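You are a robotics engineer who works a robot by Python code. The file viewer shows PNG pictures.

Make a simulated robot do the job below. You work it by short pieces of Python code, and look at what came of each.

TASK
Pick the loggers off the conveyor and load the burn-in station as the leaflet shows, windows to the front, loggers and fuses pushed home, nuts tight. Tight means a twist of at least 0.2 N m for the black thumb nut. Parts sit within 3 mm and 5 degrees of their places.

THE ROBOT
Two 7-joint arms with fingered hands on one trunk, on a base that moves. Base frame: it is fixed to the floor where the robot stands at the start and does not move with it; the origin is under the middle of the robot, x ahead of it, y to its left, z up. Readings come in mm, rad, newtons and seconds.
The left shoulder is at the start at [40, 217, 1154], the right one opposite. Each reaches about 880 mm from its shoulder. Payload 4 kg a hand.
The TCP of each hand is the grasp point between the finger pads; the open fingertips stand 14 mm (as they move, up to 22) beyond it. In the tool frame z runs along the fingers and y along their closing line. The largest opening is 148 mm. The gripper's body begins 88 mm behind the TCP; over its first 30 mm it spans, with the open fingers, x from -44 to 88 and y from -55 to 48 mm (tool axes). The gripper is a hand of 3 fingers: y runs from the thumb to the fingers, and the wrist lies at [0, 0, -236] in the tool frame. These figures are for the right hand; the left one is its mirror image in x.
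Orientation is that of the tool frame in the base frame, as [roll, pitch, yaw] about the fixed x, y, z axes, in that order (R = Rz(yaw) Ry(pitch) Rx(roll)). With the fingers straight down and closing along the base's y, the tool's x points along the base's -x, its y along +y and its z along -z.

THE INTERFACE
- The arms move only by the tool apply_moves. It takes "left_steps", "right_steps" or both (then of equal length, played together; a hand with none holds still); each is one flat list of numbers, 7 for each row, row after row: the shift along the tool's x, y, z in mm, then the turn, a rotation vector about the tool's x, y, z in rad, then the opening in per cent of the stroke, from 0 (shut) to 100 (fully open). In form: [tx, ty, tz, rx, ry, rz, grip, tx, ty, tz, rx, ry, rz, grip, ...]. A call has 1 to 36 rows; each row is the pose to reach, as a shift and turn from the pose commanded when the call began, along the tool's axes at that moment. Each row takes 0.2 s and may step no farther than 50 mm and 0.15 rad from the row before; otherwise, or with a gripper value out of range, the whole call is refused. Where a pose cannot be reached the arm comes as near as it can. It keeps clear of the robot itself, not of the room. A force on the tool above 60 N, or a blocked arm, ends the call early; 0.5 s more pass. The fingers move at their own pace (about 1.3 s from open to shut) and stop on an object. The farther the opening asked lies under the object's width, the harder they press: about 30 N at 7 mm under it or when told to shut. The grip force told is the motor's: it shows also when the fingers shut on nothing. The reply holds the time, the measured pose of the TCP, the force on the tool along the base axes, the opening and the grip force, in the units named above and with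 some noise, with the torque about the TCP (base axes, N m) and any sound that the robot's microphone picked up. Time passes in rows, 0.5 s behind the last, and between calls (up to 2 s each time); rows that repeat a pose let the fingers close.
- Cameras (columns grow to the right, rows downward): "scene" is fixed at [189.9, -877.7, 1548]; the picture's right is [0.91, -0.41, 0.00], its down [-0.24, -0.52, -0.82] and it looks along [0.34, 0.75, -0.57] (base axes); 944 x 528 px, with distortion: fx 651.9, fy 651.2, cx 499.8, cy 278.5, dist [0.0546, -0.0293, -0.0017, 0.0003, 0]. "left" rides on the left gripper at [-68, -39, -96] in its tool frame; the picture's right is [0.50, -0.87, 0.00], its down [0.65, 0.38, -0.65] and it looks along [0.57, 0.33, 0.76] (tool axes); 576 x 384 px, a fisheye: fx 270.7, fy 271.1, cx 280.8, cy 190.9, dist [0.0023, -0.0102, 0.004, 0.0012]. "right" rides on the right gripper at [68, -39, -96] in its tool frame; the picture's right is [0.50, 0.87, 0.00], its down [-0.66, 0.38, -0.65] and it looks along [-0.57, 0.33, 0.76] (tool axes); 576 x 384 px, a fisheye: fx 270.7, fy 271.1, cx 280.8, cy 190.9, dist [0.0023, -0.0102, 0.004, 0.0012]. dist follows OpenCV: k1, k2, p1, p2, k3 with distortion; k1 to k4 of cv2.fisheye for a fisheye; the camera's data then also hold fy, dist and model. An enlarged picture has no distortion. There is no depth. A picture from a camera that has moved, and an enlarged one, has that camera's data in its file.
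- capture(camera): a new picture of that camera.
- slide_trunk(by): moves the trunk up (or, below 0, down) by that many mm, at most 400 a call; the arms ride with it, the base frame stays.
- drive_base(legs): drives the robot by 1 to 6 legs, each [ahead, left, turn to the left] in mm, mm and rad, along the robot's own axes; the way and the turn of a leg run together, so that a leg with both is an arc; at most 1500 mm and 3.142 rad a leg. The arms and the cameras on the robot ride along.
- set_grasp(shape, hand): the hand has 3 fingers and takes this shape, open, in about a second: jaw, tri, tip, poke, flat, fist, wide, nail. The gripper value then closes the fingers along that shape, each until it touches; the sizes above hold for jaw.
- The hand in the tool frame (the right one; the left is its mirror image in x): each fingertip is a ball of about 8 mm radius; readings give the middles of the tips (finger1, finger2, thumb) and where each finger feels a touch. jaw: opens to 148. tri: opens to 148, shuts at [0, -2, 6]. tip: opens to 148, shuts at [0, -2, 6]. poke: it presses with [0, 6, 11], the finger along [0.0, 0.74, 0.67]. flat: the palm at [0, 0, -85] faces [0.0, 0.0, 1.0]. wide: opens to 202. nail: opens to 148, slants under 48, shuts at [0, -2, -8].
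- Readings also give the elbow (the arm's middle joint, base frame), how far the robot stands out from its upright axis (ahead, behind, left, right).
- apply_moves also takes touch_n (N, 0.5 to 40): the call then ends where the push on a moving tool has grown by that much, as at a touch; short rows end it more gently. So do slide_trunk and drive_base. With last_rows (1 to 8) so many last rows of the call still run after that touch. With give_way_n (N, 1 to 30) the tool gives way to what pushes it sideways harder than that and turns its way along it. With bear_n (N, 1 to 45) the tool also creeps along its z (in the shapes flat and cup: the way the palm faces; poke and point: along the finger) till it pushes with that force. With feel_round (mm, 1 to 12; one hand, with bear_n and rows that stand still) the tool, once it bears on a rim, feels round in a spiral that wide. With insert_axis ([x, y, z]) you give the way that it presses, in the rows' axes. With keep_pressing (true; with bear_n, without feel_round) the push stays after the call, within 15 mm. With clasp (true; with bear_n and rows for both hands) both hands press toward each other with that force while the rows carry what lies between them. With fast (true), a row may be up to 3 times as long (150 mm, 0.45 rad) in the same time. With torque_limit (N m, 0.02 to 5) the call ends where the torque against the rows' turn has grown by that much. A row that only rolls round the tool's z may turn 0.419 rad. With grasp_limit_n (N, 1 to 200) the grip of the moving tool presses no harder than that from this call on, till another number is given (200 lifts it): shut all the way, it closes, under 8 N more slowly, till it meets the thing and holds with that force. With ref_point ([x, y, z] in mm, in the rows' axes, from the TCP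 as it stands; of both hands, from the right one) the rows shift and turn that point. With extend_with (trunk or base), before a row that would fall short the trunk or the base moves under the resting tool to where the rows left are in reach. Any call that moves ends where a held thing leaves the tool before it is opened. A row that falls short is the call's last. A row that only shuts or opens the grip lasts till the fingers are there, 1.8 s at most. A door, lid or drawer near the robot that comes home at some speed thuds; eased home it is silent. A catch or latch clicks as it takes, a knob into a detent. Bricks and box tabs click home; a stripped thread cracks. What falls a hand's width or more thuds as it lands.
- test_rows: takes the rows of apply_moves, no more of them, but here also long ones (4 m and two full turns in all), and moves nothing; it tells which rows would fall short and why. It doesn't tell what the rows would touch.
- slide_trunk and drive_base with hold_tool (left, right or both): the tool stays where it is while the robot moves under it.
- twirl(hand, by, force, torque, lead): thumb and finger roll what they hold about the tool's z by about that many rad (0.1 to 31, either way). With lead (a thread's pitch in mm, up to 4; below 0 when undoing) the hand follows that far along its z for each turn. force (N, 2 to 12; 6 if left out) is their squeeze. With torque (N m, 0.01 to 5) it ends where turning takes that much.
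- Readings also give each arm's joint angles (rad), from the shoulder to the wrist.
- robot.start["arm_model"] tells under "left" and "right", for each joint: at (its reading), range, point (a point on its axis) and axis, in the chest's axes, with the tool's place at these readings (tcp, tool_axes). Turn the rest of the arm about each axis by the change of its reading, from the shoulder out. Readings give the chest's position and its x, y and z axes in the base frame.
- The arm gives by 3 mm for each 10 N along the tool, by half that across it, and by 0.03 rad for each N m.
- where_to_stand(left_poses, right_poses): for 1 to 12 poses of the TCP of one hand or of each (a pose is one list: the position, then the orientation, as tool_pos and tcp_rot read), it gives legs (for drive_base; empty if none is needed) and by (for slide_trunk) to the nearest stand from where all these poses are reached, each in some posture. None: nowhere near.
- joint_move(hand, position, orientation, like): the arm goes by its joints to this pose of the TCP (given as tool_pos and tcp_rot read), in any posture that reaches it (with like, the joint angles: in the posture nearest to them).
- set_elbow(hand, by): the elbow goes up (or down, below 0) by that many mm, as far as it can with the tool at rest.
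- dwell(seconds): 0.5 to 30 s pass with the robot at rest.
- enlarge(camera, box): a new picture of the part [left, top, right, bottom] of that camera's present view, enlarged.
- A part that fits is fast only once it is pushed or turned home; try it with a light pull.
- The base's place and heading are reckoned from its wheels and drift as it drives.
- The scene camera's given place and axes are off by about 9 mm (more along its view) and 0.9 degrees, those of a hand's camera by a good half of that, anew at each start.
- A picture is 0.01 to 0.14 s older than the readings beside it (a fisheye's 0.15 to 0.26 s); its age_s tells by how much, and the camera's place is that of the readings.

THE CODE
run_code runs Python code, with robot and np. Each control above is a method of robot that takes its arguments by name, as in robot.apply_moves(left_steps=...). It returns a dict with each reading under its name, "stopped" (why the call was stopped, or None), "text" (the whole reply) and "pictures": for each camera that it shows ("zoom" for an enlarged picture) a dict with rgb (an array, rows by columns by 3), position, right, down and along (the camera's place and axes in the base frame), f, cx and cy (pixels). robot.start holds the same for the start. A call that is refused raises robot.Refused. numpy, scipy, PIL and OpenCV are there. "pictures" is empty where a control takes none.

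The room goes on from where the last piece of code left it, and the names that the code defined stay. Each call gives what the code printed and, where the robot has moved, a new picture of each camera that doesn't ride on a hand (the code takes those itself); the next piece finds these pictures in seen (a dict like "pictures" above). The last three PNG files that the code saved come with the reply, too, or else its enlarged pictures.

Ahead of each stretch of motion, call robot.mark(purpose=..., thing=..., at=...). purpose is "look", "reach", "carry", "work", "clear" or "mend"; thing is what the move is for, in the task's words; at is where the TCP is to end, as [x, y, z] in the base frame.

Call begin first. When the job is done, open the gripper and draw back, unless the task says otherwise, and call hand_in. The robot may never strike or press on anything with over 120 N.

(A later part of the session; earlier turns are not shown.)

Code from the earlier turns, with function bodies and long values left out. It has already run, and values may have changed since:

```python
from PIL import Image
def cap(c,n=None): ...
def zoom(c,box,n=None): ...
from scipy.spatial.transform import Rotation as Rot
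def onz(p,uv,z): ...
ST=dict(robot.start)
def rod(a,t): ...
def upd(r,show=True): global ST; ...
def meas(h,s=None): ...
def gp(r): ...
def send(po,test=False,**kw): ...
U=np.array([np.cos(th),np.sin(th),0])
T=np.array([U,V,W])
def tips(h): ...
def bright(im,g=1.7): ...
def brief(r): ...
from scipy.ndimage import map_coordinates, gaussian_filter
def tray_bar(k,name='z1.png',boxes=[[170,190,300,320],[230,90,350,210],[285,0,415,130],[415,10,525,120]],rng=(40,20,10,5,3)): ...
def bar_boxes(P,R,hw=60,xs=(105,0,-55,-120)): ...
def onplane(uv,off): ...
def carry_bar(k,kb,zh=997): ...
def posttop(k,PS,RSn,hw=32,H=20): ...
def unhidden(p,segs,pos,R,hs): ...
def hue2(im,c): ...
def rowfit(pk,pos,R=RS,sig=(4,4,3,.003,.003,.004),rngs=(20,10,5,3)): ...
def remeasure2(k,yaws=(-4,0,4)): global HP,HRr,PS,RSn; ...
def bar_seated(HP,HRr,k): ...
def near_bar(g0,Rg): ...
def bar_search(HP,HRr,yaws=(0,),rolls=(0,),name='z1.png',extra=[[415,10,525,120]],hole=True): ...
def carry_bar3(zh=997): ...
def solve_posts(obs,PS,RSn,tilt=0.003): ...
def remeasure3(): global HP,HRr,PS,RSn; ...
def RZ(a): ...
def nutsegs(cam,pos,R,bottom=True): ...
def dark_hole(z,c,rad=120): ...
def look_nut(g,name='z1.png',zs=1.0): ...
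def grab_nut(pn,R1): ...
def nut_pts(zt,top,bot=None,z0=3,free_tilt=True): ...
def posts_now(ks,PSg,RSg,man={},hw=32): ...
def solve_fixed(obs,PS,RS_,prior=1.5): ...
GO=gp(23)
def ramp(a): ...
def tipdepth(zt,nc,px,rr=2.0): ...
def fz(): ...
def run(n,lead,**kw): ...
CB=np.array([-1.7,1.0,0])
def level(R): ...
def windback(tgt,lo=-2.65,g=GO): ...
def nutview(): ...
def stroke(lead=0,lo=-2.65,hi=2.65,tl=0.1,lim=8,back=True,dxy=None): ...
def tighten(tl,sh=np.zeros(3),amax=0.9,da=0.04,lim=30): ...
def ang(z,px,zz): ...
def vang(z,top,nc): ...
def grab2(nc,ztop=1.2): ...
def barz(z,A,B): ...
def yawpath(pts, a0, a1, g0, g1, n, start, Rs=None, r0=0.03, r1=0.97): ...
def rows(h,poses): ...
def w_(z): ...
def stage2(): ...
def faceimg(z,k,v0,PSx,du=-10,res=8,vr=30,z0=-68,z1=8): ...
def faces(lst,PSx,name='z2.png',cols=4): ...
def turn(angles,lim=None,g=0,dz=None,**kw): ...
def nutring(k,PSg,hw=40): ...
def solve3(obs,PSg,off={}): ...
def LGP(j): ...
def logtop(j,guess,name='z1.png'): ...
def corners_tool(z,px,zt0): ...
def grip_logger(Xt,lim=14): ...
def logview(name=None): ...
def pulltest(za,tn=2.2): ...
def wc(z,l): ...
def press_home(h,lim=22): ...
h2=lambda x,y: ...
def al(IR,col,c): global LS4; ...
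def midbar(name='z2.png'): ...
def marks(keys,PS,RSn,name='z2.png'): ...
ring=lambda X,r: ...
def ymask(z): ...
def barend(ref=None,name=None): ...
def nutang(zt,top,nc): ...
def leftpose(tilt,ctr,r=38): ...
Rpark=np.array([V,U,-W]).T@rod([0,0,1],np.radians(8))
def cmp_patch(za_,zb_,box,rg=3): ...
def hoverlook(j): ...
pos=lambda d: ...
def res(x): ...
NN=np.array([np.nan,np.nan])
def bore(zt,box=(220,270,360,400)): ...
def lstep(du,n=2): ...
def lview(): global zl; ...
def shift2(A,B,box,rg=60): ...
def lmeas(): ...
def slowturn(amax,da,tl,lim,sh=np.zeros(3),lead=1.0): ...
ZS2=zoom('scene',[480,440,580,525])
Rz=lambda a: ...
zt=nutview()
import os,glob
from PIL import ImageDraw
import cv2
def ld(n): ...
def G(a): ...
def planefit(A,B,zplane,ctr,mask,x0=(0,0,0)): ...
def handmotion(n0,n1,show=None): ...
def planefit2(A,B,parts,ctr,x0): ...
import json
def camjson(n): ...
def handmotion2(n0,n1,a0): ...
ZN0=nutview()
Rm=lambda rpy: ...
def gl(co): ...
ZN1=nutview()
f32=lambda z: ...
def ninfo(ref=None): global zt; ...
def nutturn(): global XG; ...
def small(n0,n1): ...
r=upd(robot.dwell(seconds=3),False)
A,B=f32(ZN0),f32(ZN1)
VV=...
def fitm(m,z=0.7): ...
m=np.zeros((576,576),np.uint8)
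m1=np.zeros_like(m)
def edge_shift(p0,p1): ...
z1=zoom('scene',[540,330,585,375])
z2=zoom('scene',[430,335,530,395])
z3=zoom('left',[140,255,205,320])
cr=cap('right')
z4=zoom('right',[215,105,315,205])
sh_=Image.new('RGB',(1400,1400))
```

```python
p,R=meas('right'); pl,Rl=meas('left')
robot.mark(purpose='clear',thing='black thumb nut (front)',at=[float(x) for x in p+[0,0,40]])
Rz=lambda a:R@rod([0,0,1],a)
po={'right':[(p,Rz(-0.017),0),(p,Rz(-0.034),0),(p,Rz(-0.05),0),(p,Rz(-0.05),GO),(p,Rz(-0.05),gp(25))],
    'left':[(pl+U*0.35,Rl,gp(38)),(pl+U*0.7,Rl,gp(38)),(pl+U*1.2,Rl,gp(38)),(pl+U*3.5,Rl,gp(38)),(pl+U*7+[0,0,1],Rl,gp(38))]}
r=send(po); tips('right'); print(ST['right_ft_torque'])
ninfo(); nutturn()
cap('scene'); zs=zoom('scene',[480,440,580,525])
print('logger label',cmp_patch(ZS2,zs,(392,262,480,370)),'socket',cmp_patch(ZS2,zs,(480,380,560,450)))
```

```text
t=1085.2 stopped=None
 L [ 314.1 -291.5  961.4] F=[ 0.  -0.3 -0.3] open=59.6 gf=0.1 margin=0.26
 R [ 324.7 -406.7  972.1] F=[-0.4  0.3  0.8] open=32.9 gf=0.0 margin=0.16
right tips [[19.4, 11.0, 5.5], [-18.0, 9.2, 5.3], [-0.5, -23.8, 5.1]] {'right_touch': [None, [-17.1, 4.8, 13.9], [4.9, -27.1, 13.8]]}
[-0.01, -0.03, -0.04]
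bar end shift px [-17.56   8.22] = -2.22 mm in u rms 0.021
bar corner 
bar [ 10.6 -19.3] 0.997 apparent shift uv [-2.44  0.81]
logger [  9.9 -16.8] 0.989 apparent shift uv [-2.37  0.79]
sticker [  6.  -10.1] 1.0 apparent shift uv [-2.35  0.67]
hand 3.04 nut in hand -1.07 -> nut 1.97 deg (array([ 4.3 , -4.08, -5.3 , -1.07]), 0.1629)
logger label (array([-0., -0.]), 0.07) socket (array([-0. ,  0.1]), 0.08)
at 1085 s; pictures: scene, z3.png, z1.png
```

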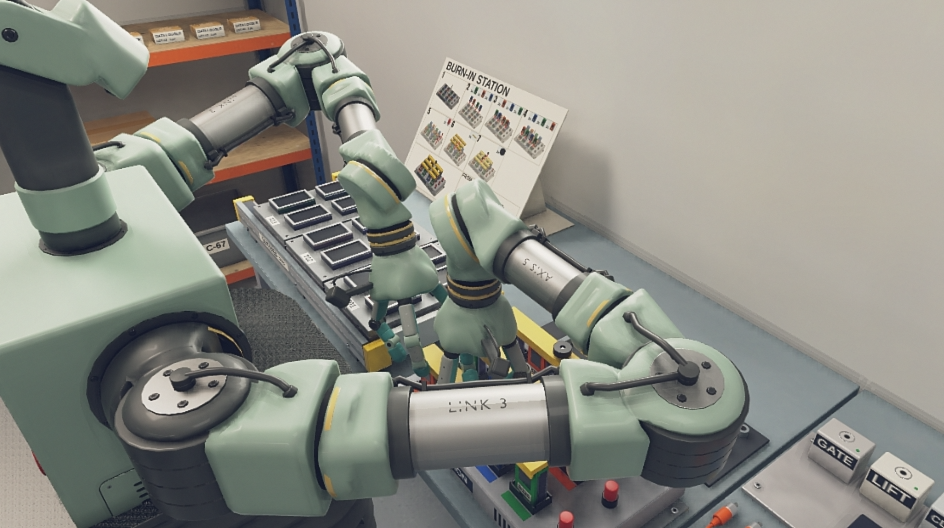

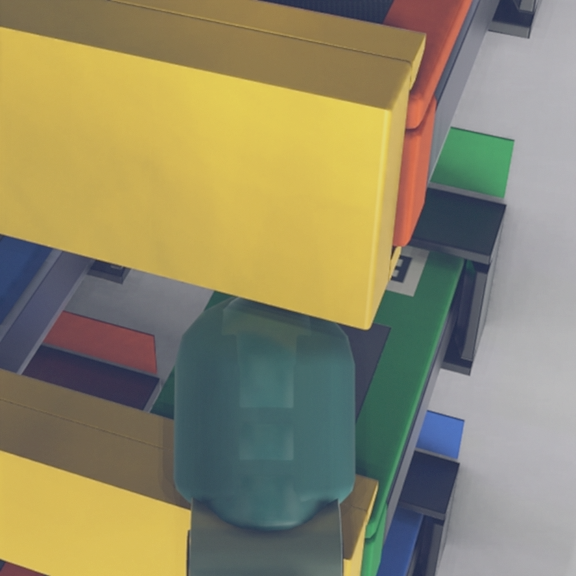

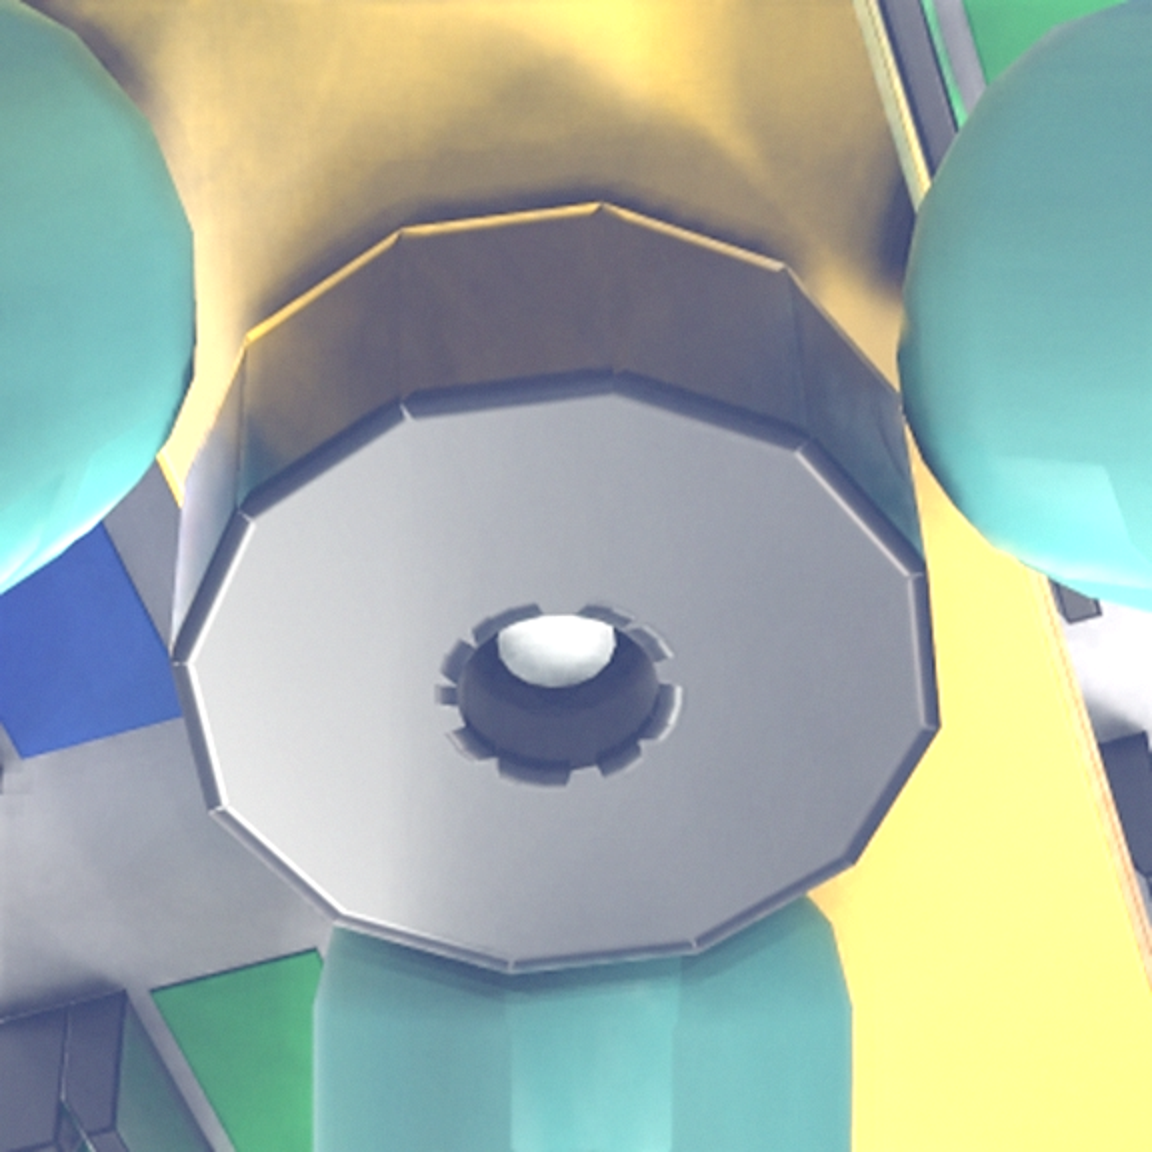

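```python
top=[h2(614,381),h2(803,445),h2(920,573),h2(937,726),h2(855,863),h2(695,948),h2(512,970),h2(338,917),h2(213,811),h2(177,662),h2(245,515),h2(404,408)]
nc,ax=nut_pts(zt,top,{0:h2(602,203),11:h2(400,231),1:h2(785,263),10:h2(245,338)},0)
print(nutang(zt,top,nc),vang(zt,top,nc)); p,R=meas('right'); print(T@p,T@(R@((nc-CB)*[1,1,0])))
# list all saved right-camera pictures taken while over the back and middle nuts
rows_=[]
for f in sorted(glob.glob('pics/*_right.json'),key=lambda f:int(os.path.basename(f).split('_')[0])):
    n=int(os.path.basename(f).split('_')[0]); Rc,pc=camjson(n); Rt=Rc@np.array([cr['right'],cr['down'],cr['along']])@R; off=R.T@(np.array(cr['position'])-p)
    tcp=T@(pc-Rt@off)
    if abs(tcp[1]+407)<12 and 965<tcp[2]<985 and n<1800: rows_.append((n,np.round(tcp,1).tolist(),round(float(np.arctan2(Rt[1,0],Rt[0,0])),2),os.path.exists('pics/%d_zoom.png'%(n+1))))
for x in rows_: print(x)
```

```text
nut top in tool [-2.07  0.42 -0.38] axis [ 0.31 -0.36] rms 1.4
24.927062871348383 336.7371285191716
[ 324.67 -406.66  972.1 ] [ 0.66 -0.19  0.  ]
Traceback (most recent call last):
  File "code447", line 7, in <module>
    n=int(os.path.basename(f).split('_')[0]); Rc,pc=camjson(n); Rt=Rc@np.array([cr['right'],cr['down'],cr['along']])@R; off=R.T@(np.array(cr['position'])-p)
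                                                    ~~~~~~~^^^
  File "code433", line 4, in camjson
    j=json.load(open('pics/%d_right.json'%n)); return np.array([j['right'],j['down'],j['along']]).T, np.array(j['position'])
                ~~~~^^^^^^^^^^^^^^^^^^^^^^^^
FileNotFoundError: [Errno 2] No such file or directory: 'pics/0_right.json'
at 1085 s; pictures: none, as the robot has not moved
```

```python
cr=cap('right'); rows_=[]; Rcam=np.array([cr['right'],cr['down'],cr['along']]).T; off=R.T@(np.array(cr['position'])-p)
for f in sorted(glob.glob('pics/*_right.json'),key=lambda f:int(os.path.basename(f).split('_')[0])):
    nm=os.path.basename(f).split('_')[0]; n=int(nm); j=json.load(open(f)); Rc=np.array([j['right'],j['down'],j['along']]).T; Rt=Rc@Rcam.T@R
    tcp=T@(np.array(j['position'])-Rt@off)
    if abs(tcp[1]+407)<12 and 965<tcp[2]<985 and n<1800: rows_.append((n,np.round(tcp,1).tolist(),round(float(np.arctan2(Rt[1,0],Rt[0,0])),2),len(glob.glob('pics/*%d_zoom.png'%(n+1)))))
for x in rows_: print(x)
```

```text
(874, [406.5, -399.7, 975.8], -2.26, 0)
(876, [406.5, -399.7, 975.8], -2.26, 1)
(1018, [459.0, -407.4, 983.9], 1.43, 1)
(1024, [459.5, -406.9, 976.3], 1.43, 1)
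(1030, [465.3, -401.5, 973.7], -1.74, 1)
(1035, [465.3, -401.5, 973.7], -1.74, 0)
(1037, [465.3, -406.6, 973.6], 2.87, 1)
(1041, [464.0, -409.0, 971.9], 2.79, 1)
(1044, [464.0, -409.0, 971.9], 2.79, 0)
(1046, [463.3, -405.3, 974.3], 1.79, 1)
(1048, [463.3, -405.3, 974.3], 1.79, 0)
(1053, [463.9, -405.0, 973.9], -1.92, 1)
(1059, [463.3, -404.5, 972.6], -2.08, 1)
(1062, [463.3, -404.5, 972.6], -2.08, 0)
(1091, [390.8, -409.0, 983.7], 1.91, 1)
(1095, [390.8, -409.0, 983.7], 1.91, 1)
(1098, [392.4, -410.1, 974.9], 1.92, 1)
(1103, [394.5, -410.2, 974.3], 2.78, 1)
(1109, [393.5, -409.8, 975.4], -2.94, 1)
(1113, [393.6, -408.7, 974.3], -3.04, 1)
(1115, [393.6, -408.7, 974.3], -3.04, 0)
(1145, [322.9, -408.4, 977.9], 2.45, 1)
(1151, [324.2, -408.8, 974.0], 3.04, 1)
(1157, [323.9, -408.3, 975.0], -2.36, 1)
(1161, [323.3, -408.5, 972.8], -2.68, 1)
(1163, [323.3, -408.5, 972.8], -2.68, 0)
(1169, [323.3, -408.5, 972.8], -2.68, 1)
(1178, [323.0, -408.8, 972.7], -2.68, 1)
(1187, [323.8, -408.4, 974.6], 2.82, 0)
(1188, [323.8, -408.4, 974.6], 2.82, 1)
(1199, [326.7, -407.3, 973.0], -2.97, 1)
(1207, [324.2, -417.5, 973.5], 2.32, 1)
(1209, [324.2, -417.5, 973.5], 2.32, 1)
(1216, [324.6, -410.0, 976.9], 2.33, 1)
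(1218, [324.6, -410.0, 976.9], 2.33, 1)
(1225, [323.0, -409.5, 976.2], 2.18, 1)
(1231, [322.7, -408.3, 976.2], 2.64, 1)
(1458, [312.7, -404.7, 977.0], -1.34, 1)
(1489, [312.5, -405.5, 973.4], -1.33, 1)
(1521, [324.0, -408.9, 977.2], 2.28, 1)
(1529, [327.6, -409.4, 975.0], -2.88, 1)
(1537, [325.9, -408.4, 975.4], -3.14, 1)
(1542, [326.1, -409.5, 975.1], 3.13, 1)
(1546, [324.5, -407.0, 973.6], 3.13, 1)
(1558, [325.7, -405.1, 976.2], -1.99, 1)
(1560, [325.7, -405.1, 976.2], -1.99, 0)
(1582, [325.1, -405.8, 975.3], -2.18, 1)
(1588, [326.9, -408.6, 974.7], -2.85, 1)
(1602, [328.3, -406.4, 972.7], -2.99, 1)
(1608, [329.3, -406.5, 973.2], -2.99, 1)
(1621, [324.8, -409.8, 976.9], 2.42, 1)
(1629, [324.3, -410.8, 975.7], 2.44, 1)
(1745, [312.0, -401.9, 980.1], -1.37, 1)
(1771, [314.4, -402.7, 975.5], -1.37, 1)
at 1085 s; pictures: none, as the robot has not moved
```

```python
ns=[1047,1054,1060,1104,1110,1114,1158,1162,1583,1589,1942,1888]
S_=Image.new('RGB',(4*400,3*400))
for i,n in enumerate(ns):
    im=Image.fromarray(bright(ld(n).astype(np.uint8),2.0)).resize((400,400),Image.BICUBIC); j=json.load(open('pics/%d_zoom.json'%n)); ImageDraw.Draw(im).text((4,4),'%d f=%.0f'%(n,j['f']),fill=(255,0,0)); S_.paste(im,((i%4)*400,(i//4)*400))
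S_.save('z1.png')
```

```text
at 1085 s; pictures: z1.png
```

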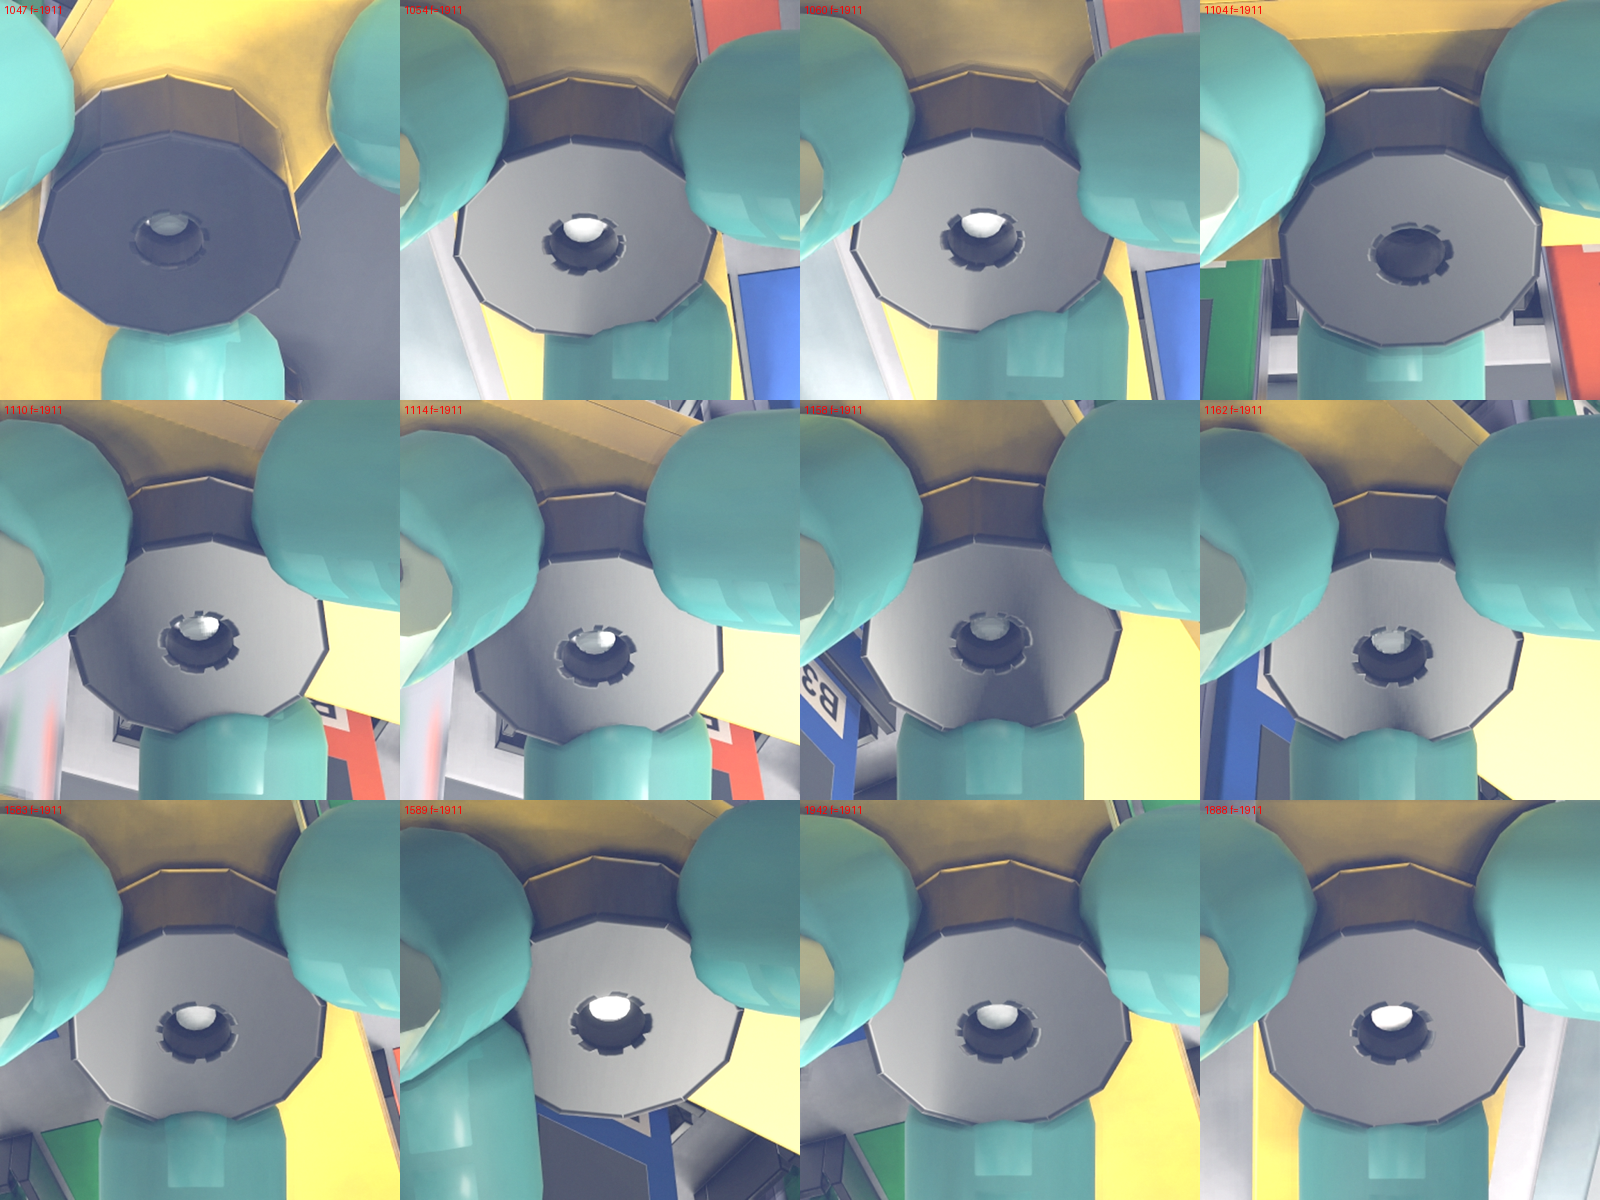

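```python
for k,n in enumerate((1060,1114)): Image.fromarray(bright(ld(n).astype(np.uint8),2.2)).resize((1152,1152),Image.BICUBIC).save('z%d.png'%(k+1))
```

```text
at 1085 s; pictures: z1.png, z2.png
```

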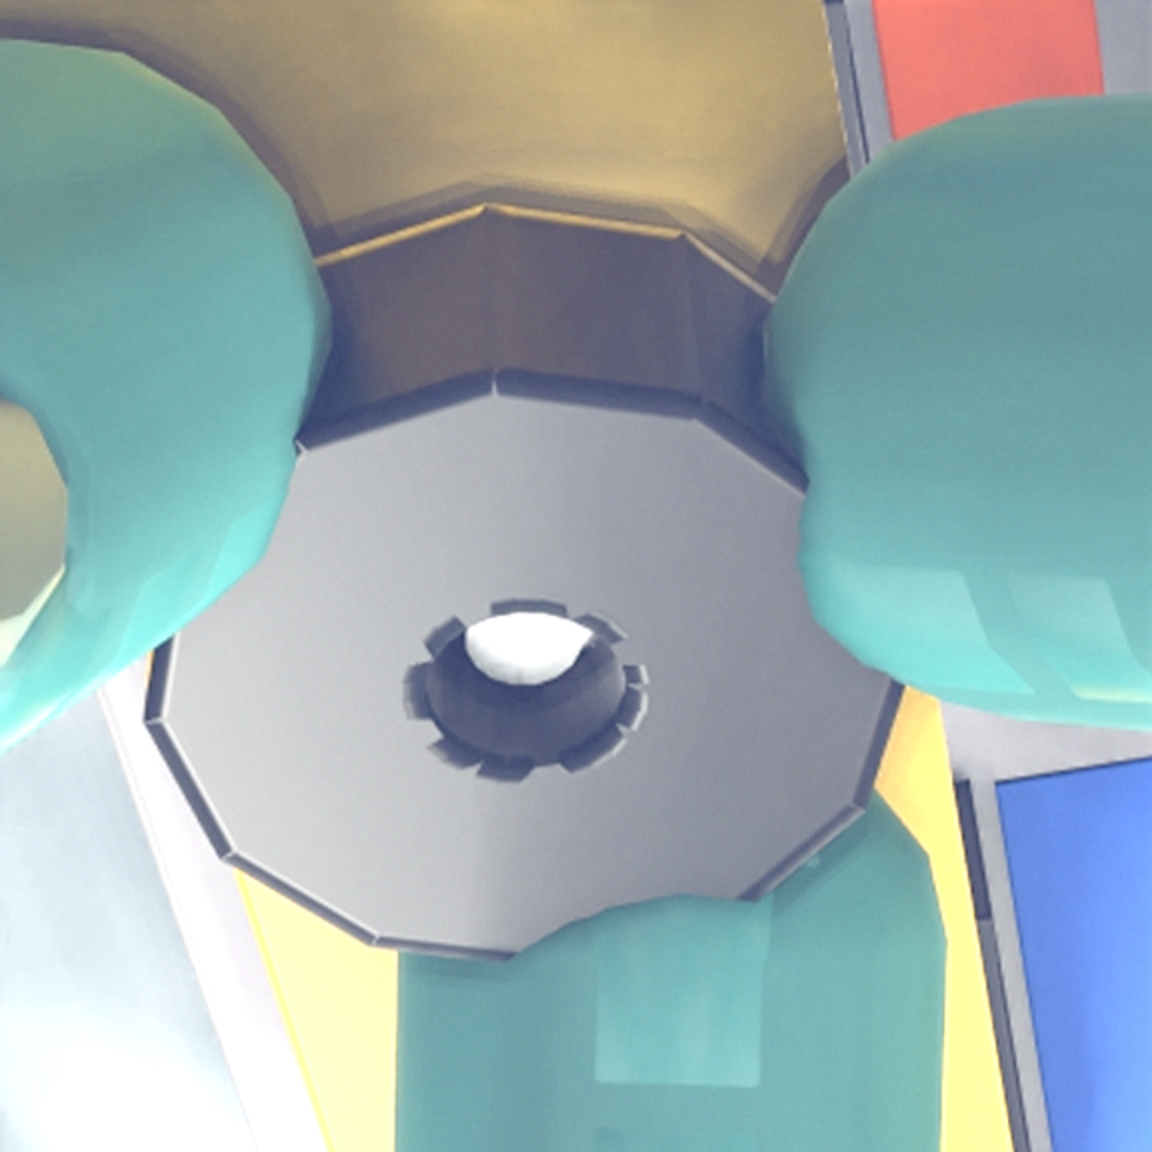

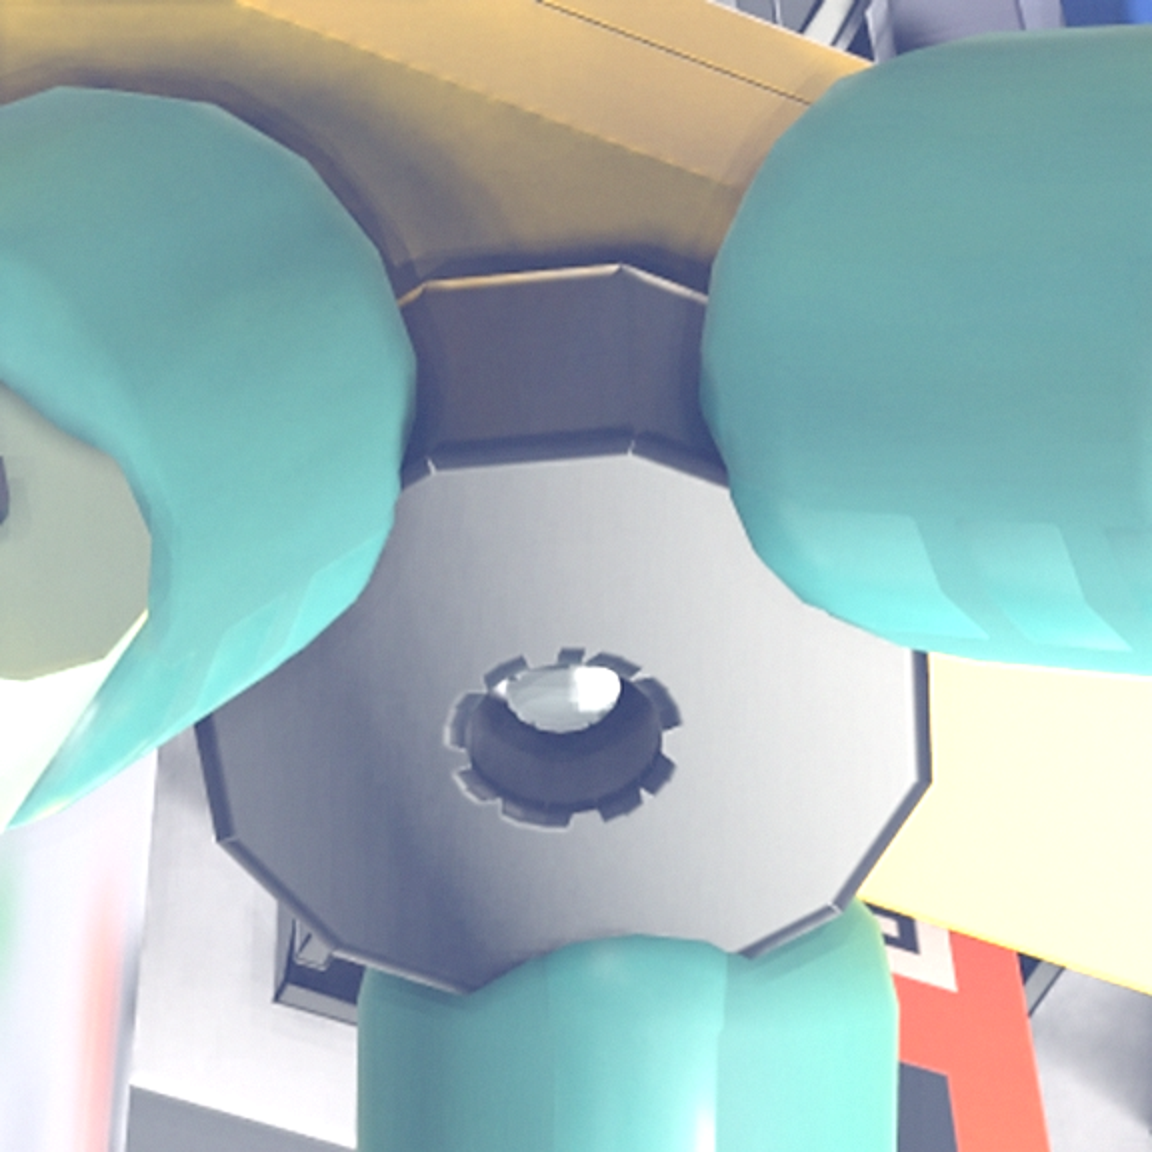

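```python
top=[h2(494,380),h2(700,405),NN,NN,h2(863,809),NN,NN,h2(373,943),h2(224,857),h2(150,719),NN,h2(298,445)]
n1,_=nut_pts(zt,top,{0:h2(486,205),1:h2(684,234)},0); print('back tip depth',tipdepth(zt,n1,h2(524,685)))
top=[h2(632,443),NN,NN,h2(928,782),h2(839,911),NN,NN,h2(330,953),h2(221,840),NN,NN,h2(430,462)]
n2,_=nut_pts(zt,top,{0:h2(621,264),11:h2(426,283)},2); print('middle tip depth',tipdepth(zt,n2,h2(562,733)))
print('front tip depth now',tipdepth(zt,nc,h2(556,687)))
```

```text
nut top in tool [-3.02 -0.23  0.38] axis [ 0.19 -0.46] rms 0.9
back tip depth 3.0999999999999748
nut top in tool [-4.7   2.21  0.87] axis [ 0.62 -0.57] rms 1.2
middle tip depth 3.0999999999999748
front tip depth now 3.1499999999999746
at 1085 s; pictures: none, as the robot has not moved
```

```python
p,R=meas('right'); pl,Rl=meas('left'); d=R@((nc-CB)*[1,1,0])
p1=p+0.7*d+[0,0,1.45]; robot.mark(purpose='work',thing='black thumb nut (front)',at=[float(x) for x in p1])
Rz=lambda a:R@rod([0,0,1],a); a0=-0.15
rr=[(p1,Rz(0),gp(25)),(p1,Rz(a0/2),gp(24)),(p1,Rz(a0),gp(22)),(p1,Rz(a0),0),(p1,Rz(a0),0)]+[(p1,Rz(a0+a),0) for a in (0.04,0.08,0.12,0.16)]+[(p1,Rz(a0+0.16),0)]*4
ll=[(pl-U*x-[0,0,1],Rl,gp(38)) for x in [3,4.6,5.4,6.0,6.5]+[6.5]*8]
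r=send({'right':rr,'left':ll},grasp_limit_n=24); tips('right'); print(ST['right_ft_torque'])
ninfo()
```

```text
t=1088.8 stopped=None
 L [ 307.1 -292.5  959.8] F=[ 0.6 -0.7 -0.3] open=58.9 gf=0.0 margin=0.24
 R [ 323.8 -404.   973.8] F=[-0.6  1.2 -0.4] open=25.8 gf=24.4 margin=0.16
  >> left_mean force: [0.33, 0.11, 0.05]
  >> right_mean force: [-1.82, 1.01, -0.1]
right tips [[15.8, 7.7, 5.2], [-11.9, 8.8, 3.5], [0.2, -18.0, 3.6]] {'right_touch': [[12.2, 5.5, 4.4], [-7.7, 5.0, 3.4], [0.0, -14.0, 4.4]]}
[-0.04, -0.03, 0.09]
bar end shift px [-16.6    7.77] = -2.10 mm in u rms 0.021
bar corner 
bar [ 1.6 34.2] 0.998 apparent shift uv [3.89 0.45]
logger [ 0.4 33.3] 0.966 apparent shift uv [4.22 0.44]
sticker [-1.5 20. ] 0.999 apparent shift uv [4.24 0.36]
mean F right uv [-1.57  1.36 -0.1 ] tool [0.28 2.06 0.11] left [0.35 0.04 0.05]
at 1089 s; pictures: scene, z3.png, z1.png
```

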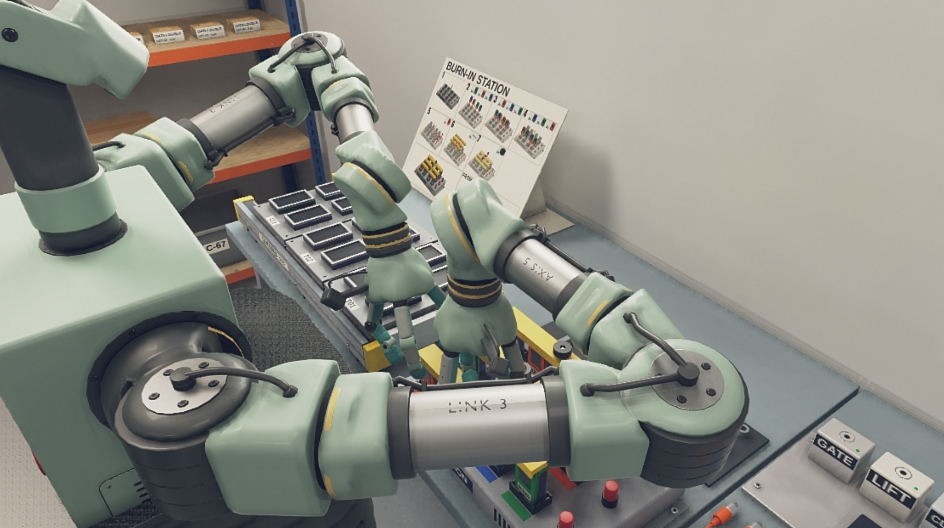

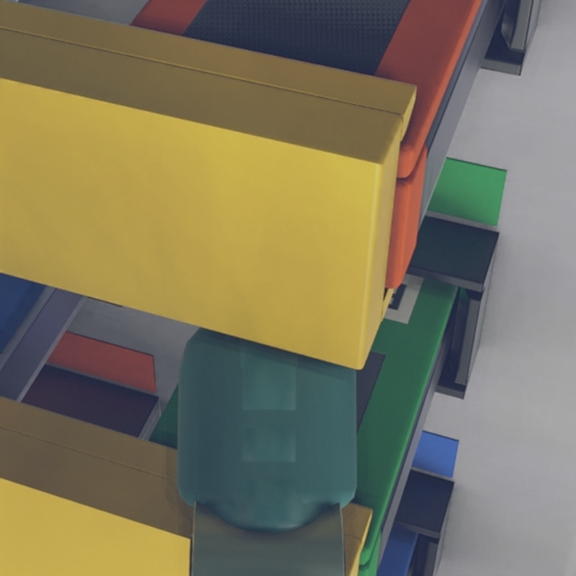

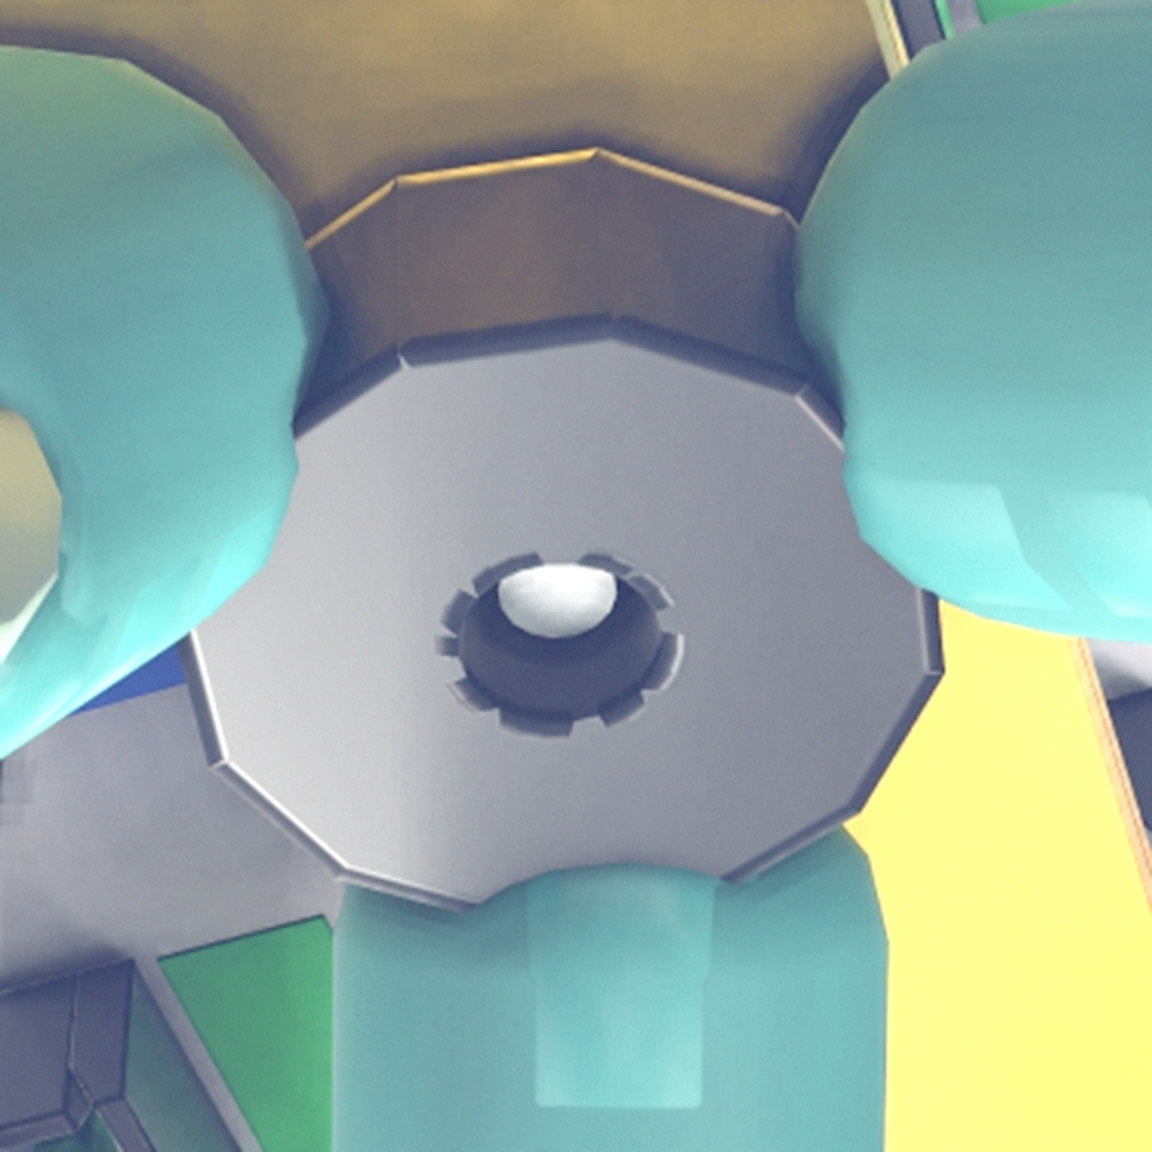

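```python
top=[h2(612,327),h2(801,392),NN,h2(940,673),h2(860,812),NN,NN,h2(341,872),h2(215,764),NN,NN,h2(401,356)]
nc,ax=nut_pts(zt,top,{0:h2(597,150),11:h2(396,178),1:h2(782,210)},0); print(nutang(zt,top,nc),vang(zt,top,nc))
m=np.zeros((576,576),np.uint8)
for V_,wd in [([(325,405),(401,356),(612,327),(801,392),(825,420)],14),([(936,620),(940,673),(875,790)],8),([(190,670),(215,764),(310,845)],8)]:
    cv2.polylines(m,[(np.array(V_)/2).astype(np.int32)],False,1,wd)
cv2.ellipse(m,(280,322),(56,43),0,-20,200,1,14); MG=m; ZG0=zt; RG0=meas('right')[1]; XG=np.zeros(4)+0.01; CG=nc+[0,0,0.3]
def nutturn():
    global XG
    best=min((planefit2(f32(ZG0),f32(zt),[(MG,CG[2])],CG,XG+[dx,dy,0,k]) for k in (0,-2.5) for dx,dy in ((0,0),(0,-.3),(0,.3))),key=lambda s:s[1]); XG=best[0]
    h=np.degrees(Rot.from_matrix(RG0.T@meas('right')[1]).as_rotvec()[2]); print('hand %.2f nut in hand %.2f -> nut %.2f deg'%(h,XG[3],h+XG[3]),best)
p,R=meas('right'); pl,Rl=meas('left'); Rz=lambda a:R@rod([0,0,1],a); F=np.array(r['right_mean force'])*[1,1,0]
A_=[0.02,0.04,0.06,0.08]+[0.08]*5
r=send({'right':[(p+F*0.15,Rz(a),0) for a in A_],'left':[(pl-U*0.6*min(1,(i+1)/3),Rl,gp(38)) for i in range(len(A_))]},grasp_limit_n=24,torque_limit=0.19)
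tips('right'); print(ST['right_ft_torque']); ninfo(); nutturn()
```

```text
nut top in tool [-0.46 -0.49  0.05] axis [ 1.01 -0.58] rms 1.4
24.940712501199783 336.1776010500788
t=1092.7 stopped=stopped in row 9 (right hand): the torque grew by the amount asked; the commanded pose is now the measured one
 L [ 306.5 -291.9  960.1] F=[1.3 0.2 0.2] open=59.3 gf=0.0 margin=0.24
 R [ 323.5 -404.2  973.8] F=[-0.9  2.3 -0.2] open=25.7 gf=23.9 margin=0.16
  >> left_mean force: [0.99, -0.05, -0.08]
  >> right_mean force: [-2.58, 3.09, -0.09]
right tips [[14.5, 7.8, 3.7], [-13.3, 7.9, 4.8], [0.2, -18.0, 3.6]] {'right_touch': [[10.8, 4.7, 4.2], [-9.8, 3.6, 4.4], [-0.1, -13.5, 4.4]]}
[0.07, 0.04, 0.29]
bar end shift px [-17.72   8.35] = -2.24 mm in u rms 0.020
bar corner 
bar [-1.  41.7] 0.998 apparent shift uv [4.86 0.27]
logger [-2.4 38.5] 0.954 apparent shift uv [5.01 0.21]
sticker [-3.  23.5] 0.997 apparent shift uv [5.07 0.22]
mean F right uv [-1.89  3.56 -0.09] tool [-0.68  3.97  0.1 ] left [ 0.96 -0.25 -0.08]
hand 3.61 nut in hand -1.62 -> nut 1.99 deg (array([-0.39, -0.22,  0.09, -1.62]), 0.0463)
at 1093 s; pictures: scene, z3.png, z1.png
```

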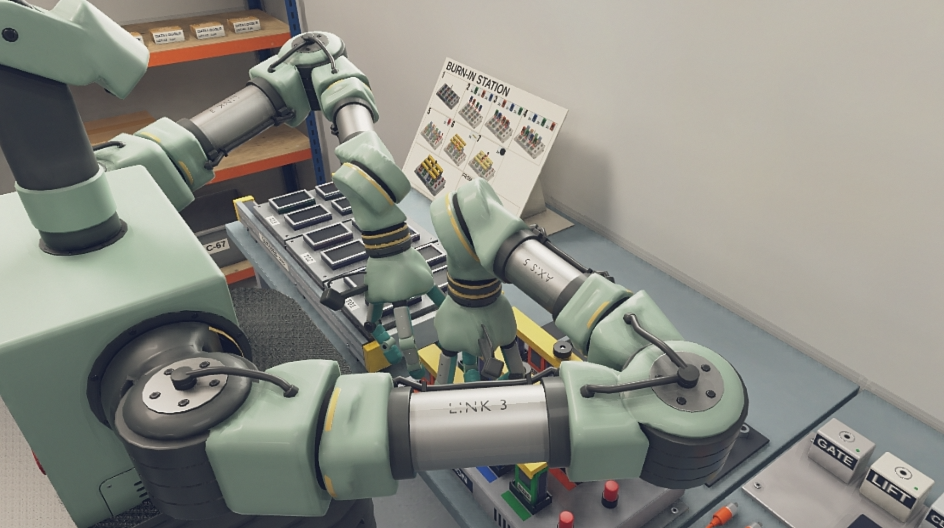

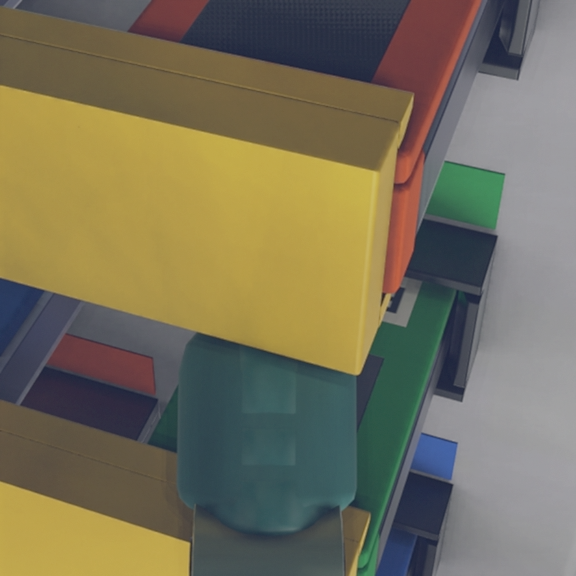

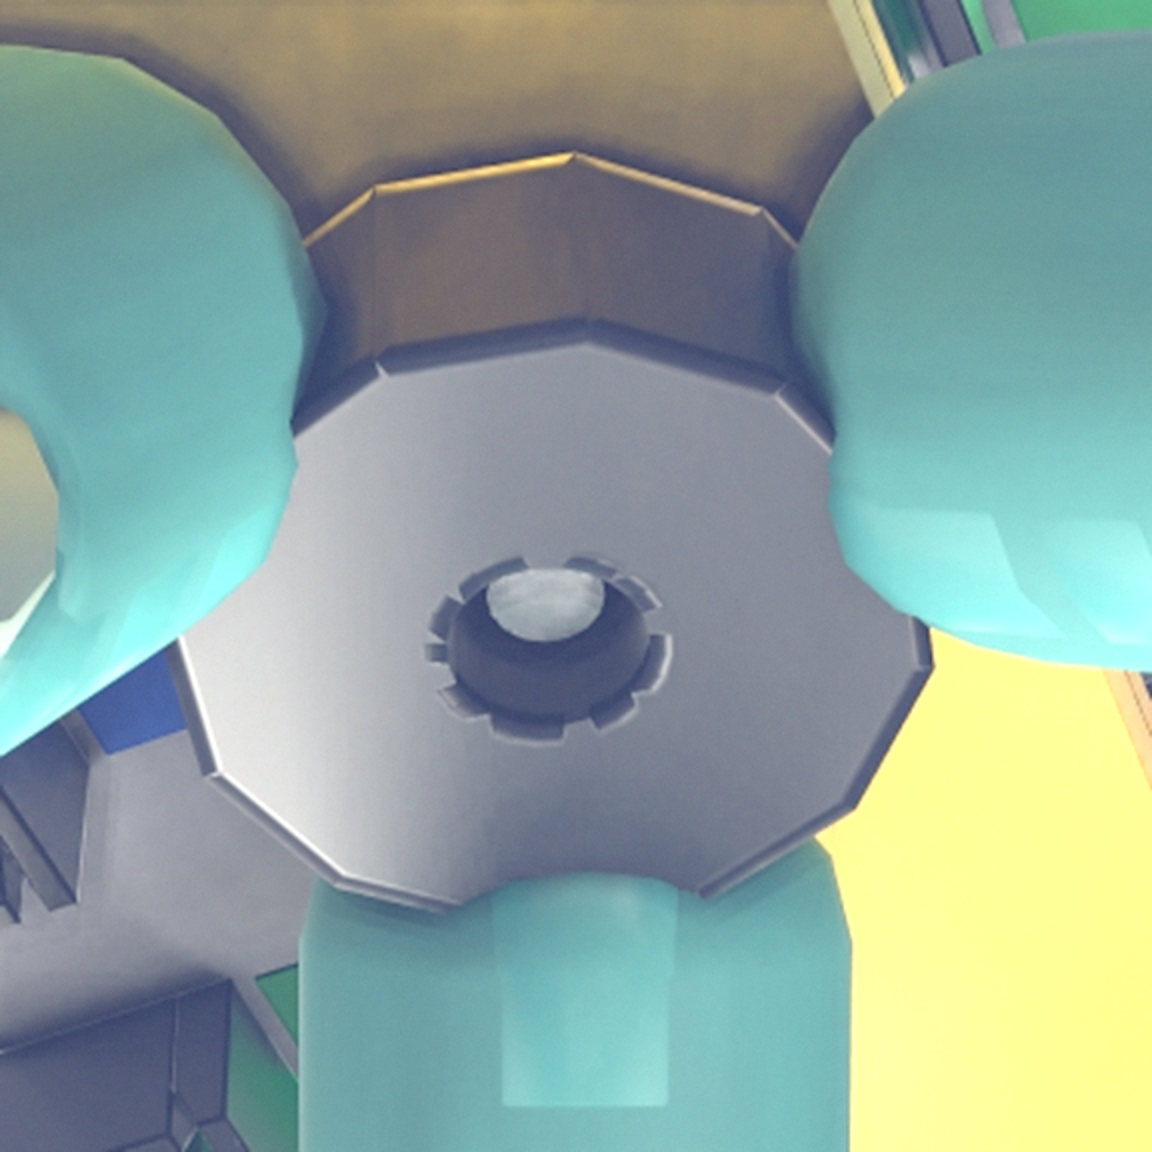

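```python
def desc(x):
    if isinstance(x,dict) and 'rgb' in x: return 'pic%s f=%.0f along=%s'%(x['rgb'].shape,x['f'],np.round(x['along'],3))
    if isinstance(x,dict): return {k:desc(v) for k,v in x.items()}
    if isinstance(x,(list,tuple)) and len(x) and not np.isscalar(x[0]): return [desc(v) for v in x]
    return x
for k in ('zs_','bx','REF','RB','REF0','RB0','parkL'): print(k,desc(globals().get(k)))
print(Rpark.round(2))
ims=[]
for k in ('zs_','REF','REF0'):
    v=globals()[k]; vs=[v] if isinstance(v,dict) and 'rgb' in v else (list(v.values()) if isinstance(v,dict) else list(v))
    for z_ in vs: im=Image.fromarray(bright(z_['rgb'],1.5)); im.thumbnail((630,360)); ImageDraw.Draw(im).text((4,4),k,fill=(255,0,0)); ims.append(im)
S_=Image.new('RGB',(1260,360*((len(ims)+1)//2)))
for i,im in enumerate(ims): S_.paste(im,((i%2)*630,(i//2)*360))
S_.save('z1.png')
```

```text
zs_ ['pic(523, 944, 3) f=6218 along=[ 0.34  0.75 -0.57]', 'pic(523, 944, 3) f=4035 along=[ 0.34  0.75 -0.57]']
bx [[435, 380, 505, 435], [470, 400, 560, 485]]
REF ['pic(523, 944, 3) f=4556 along=[ 0.34  0.75 -0.57]', 'pic(523, 944, 3) f=4035 along=[ 0.34  0.75 -0.57]', 'pic(523, 944, 3) f=4587 along=[ 0.34  0.75 -0.57]', 'pic(523, 944, 3) f=4284 along=[ 0.34  0.75 -0.57]', 'pic(523, 944, 3) f=4882 along=[ 0.34  0.75 -0.57]']
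RB [[435, 365, 505, 440], [470, 400, 560, 485], [485, 440, 565, 515], [540, 410, 620, 490], [585, 395, 655, 465]]
REF0 ['pic(523, 944, 3) f=4266 along=[ 0.34  0.75 -0.57]', 'pic(523, 944, 3) f=5092 along=[ 0.34  0.75 -0.57]']
RB0 [[400, 340, 480, 420], [450, 318, 520, 385]]
parkL [ 394.52  -29.21 1110.  ]
[[-0.07  1.    0.  ]
 [ 1.    0.07  0.  ]
 [ 0.    0.   -1.  ]]
at 1093 s; pictures: z1.png
```

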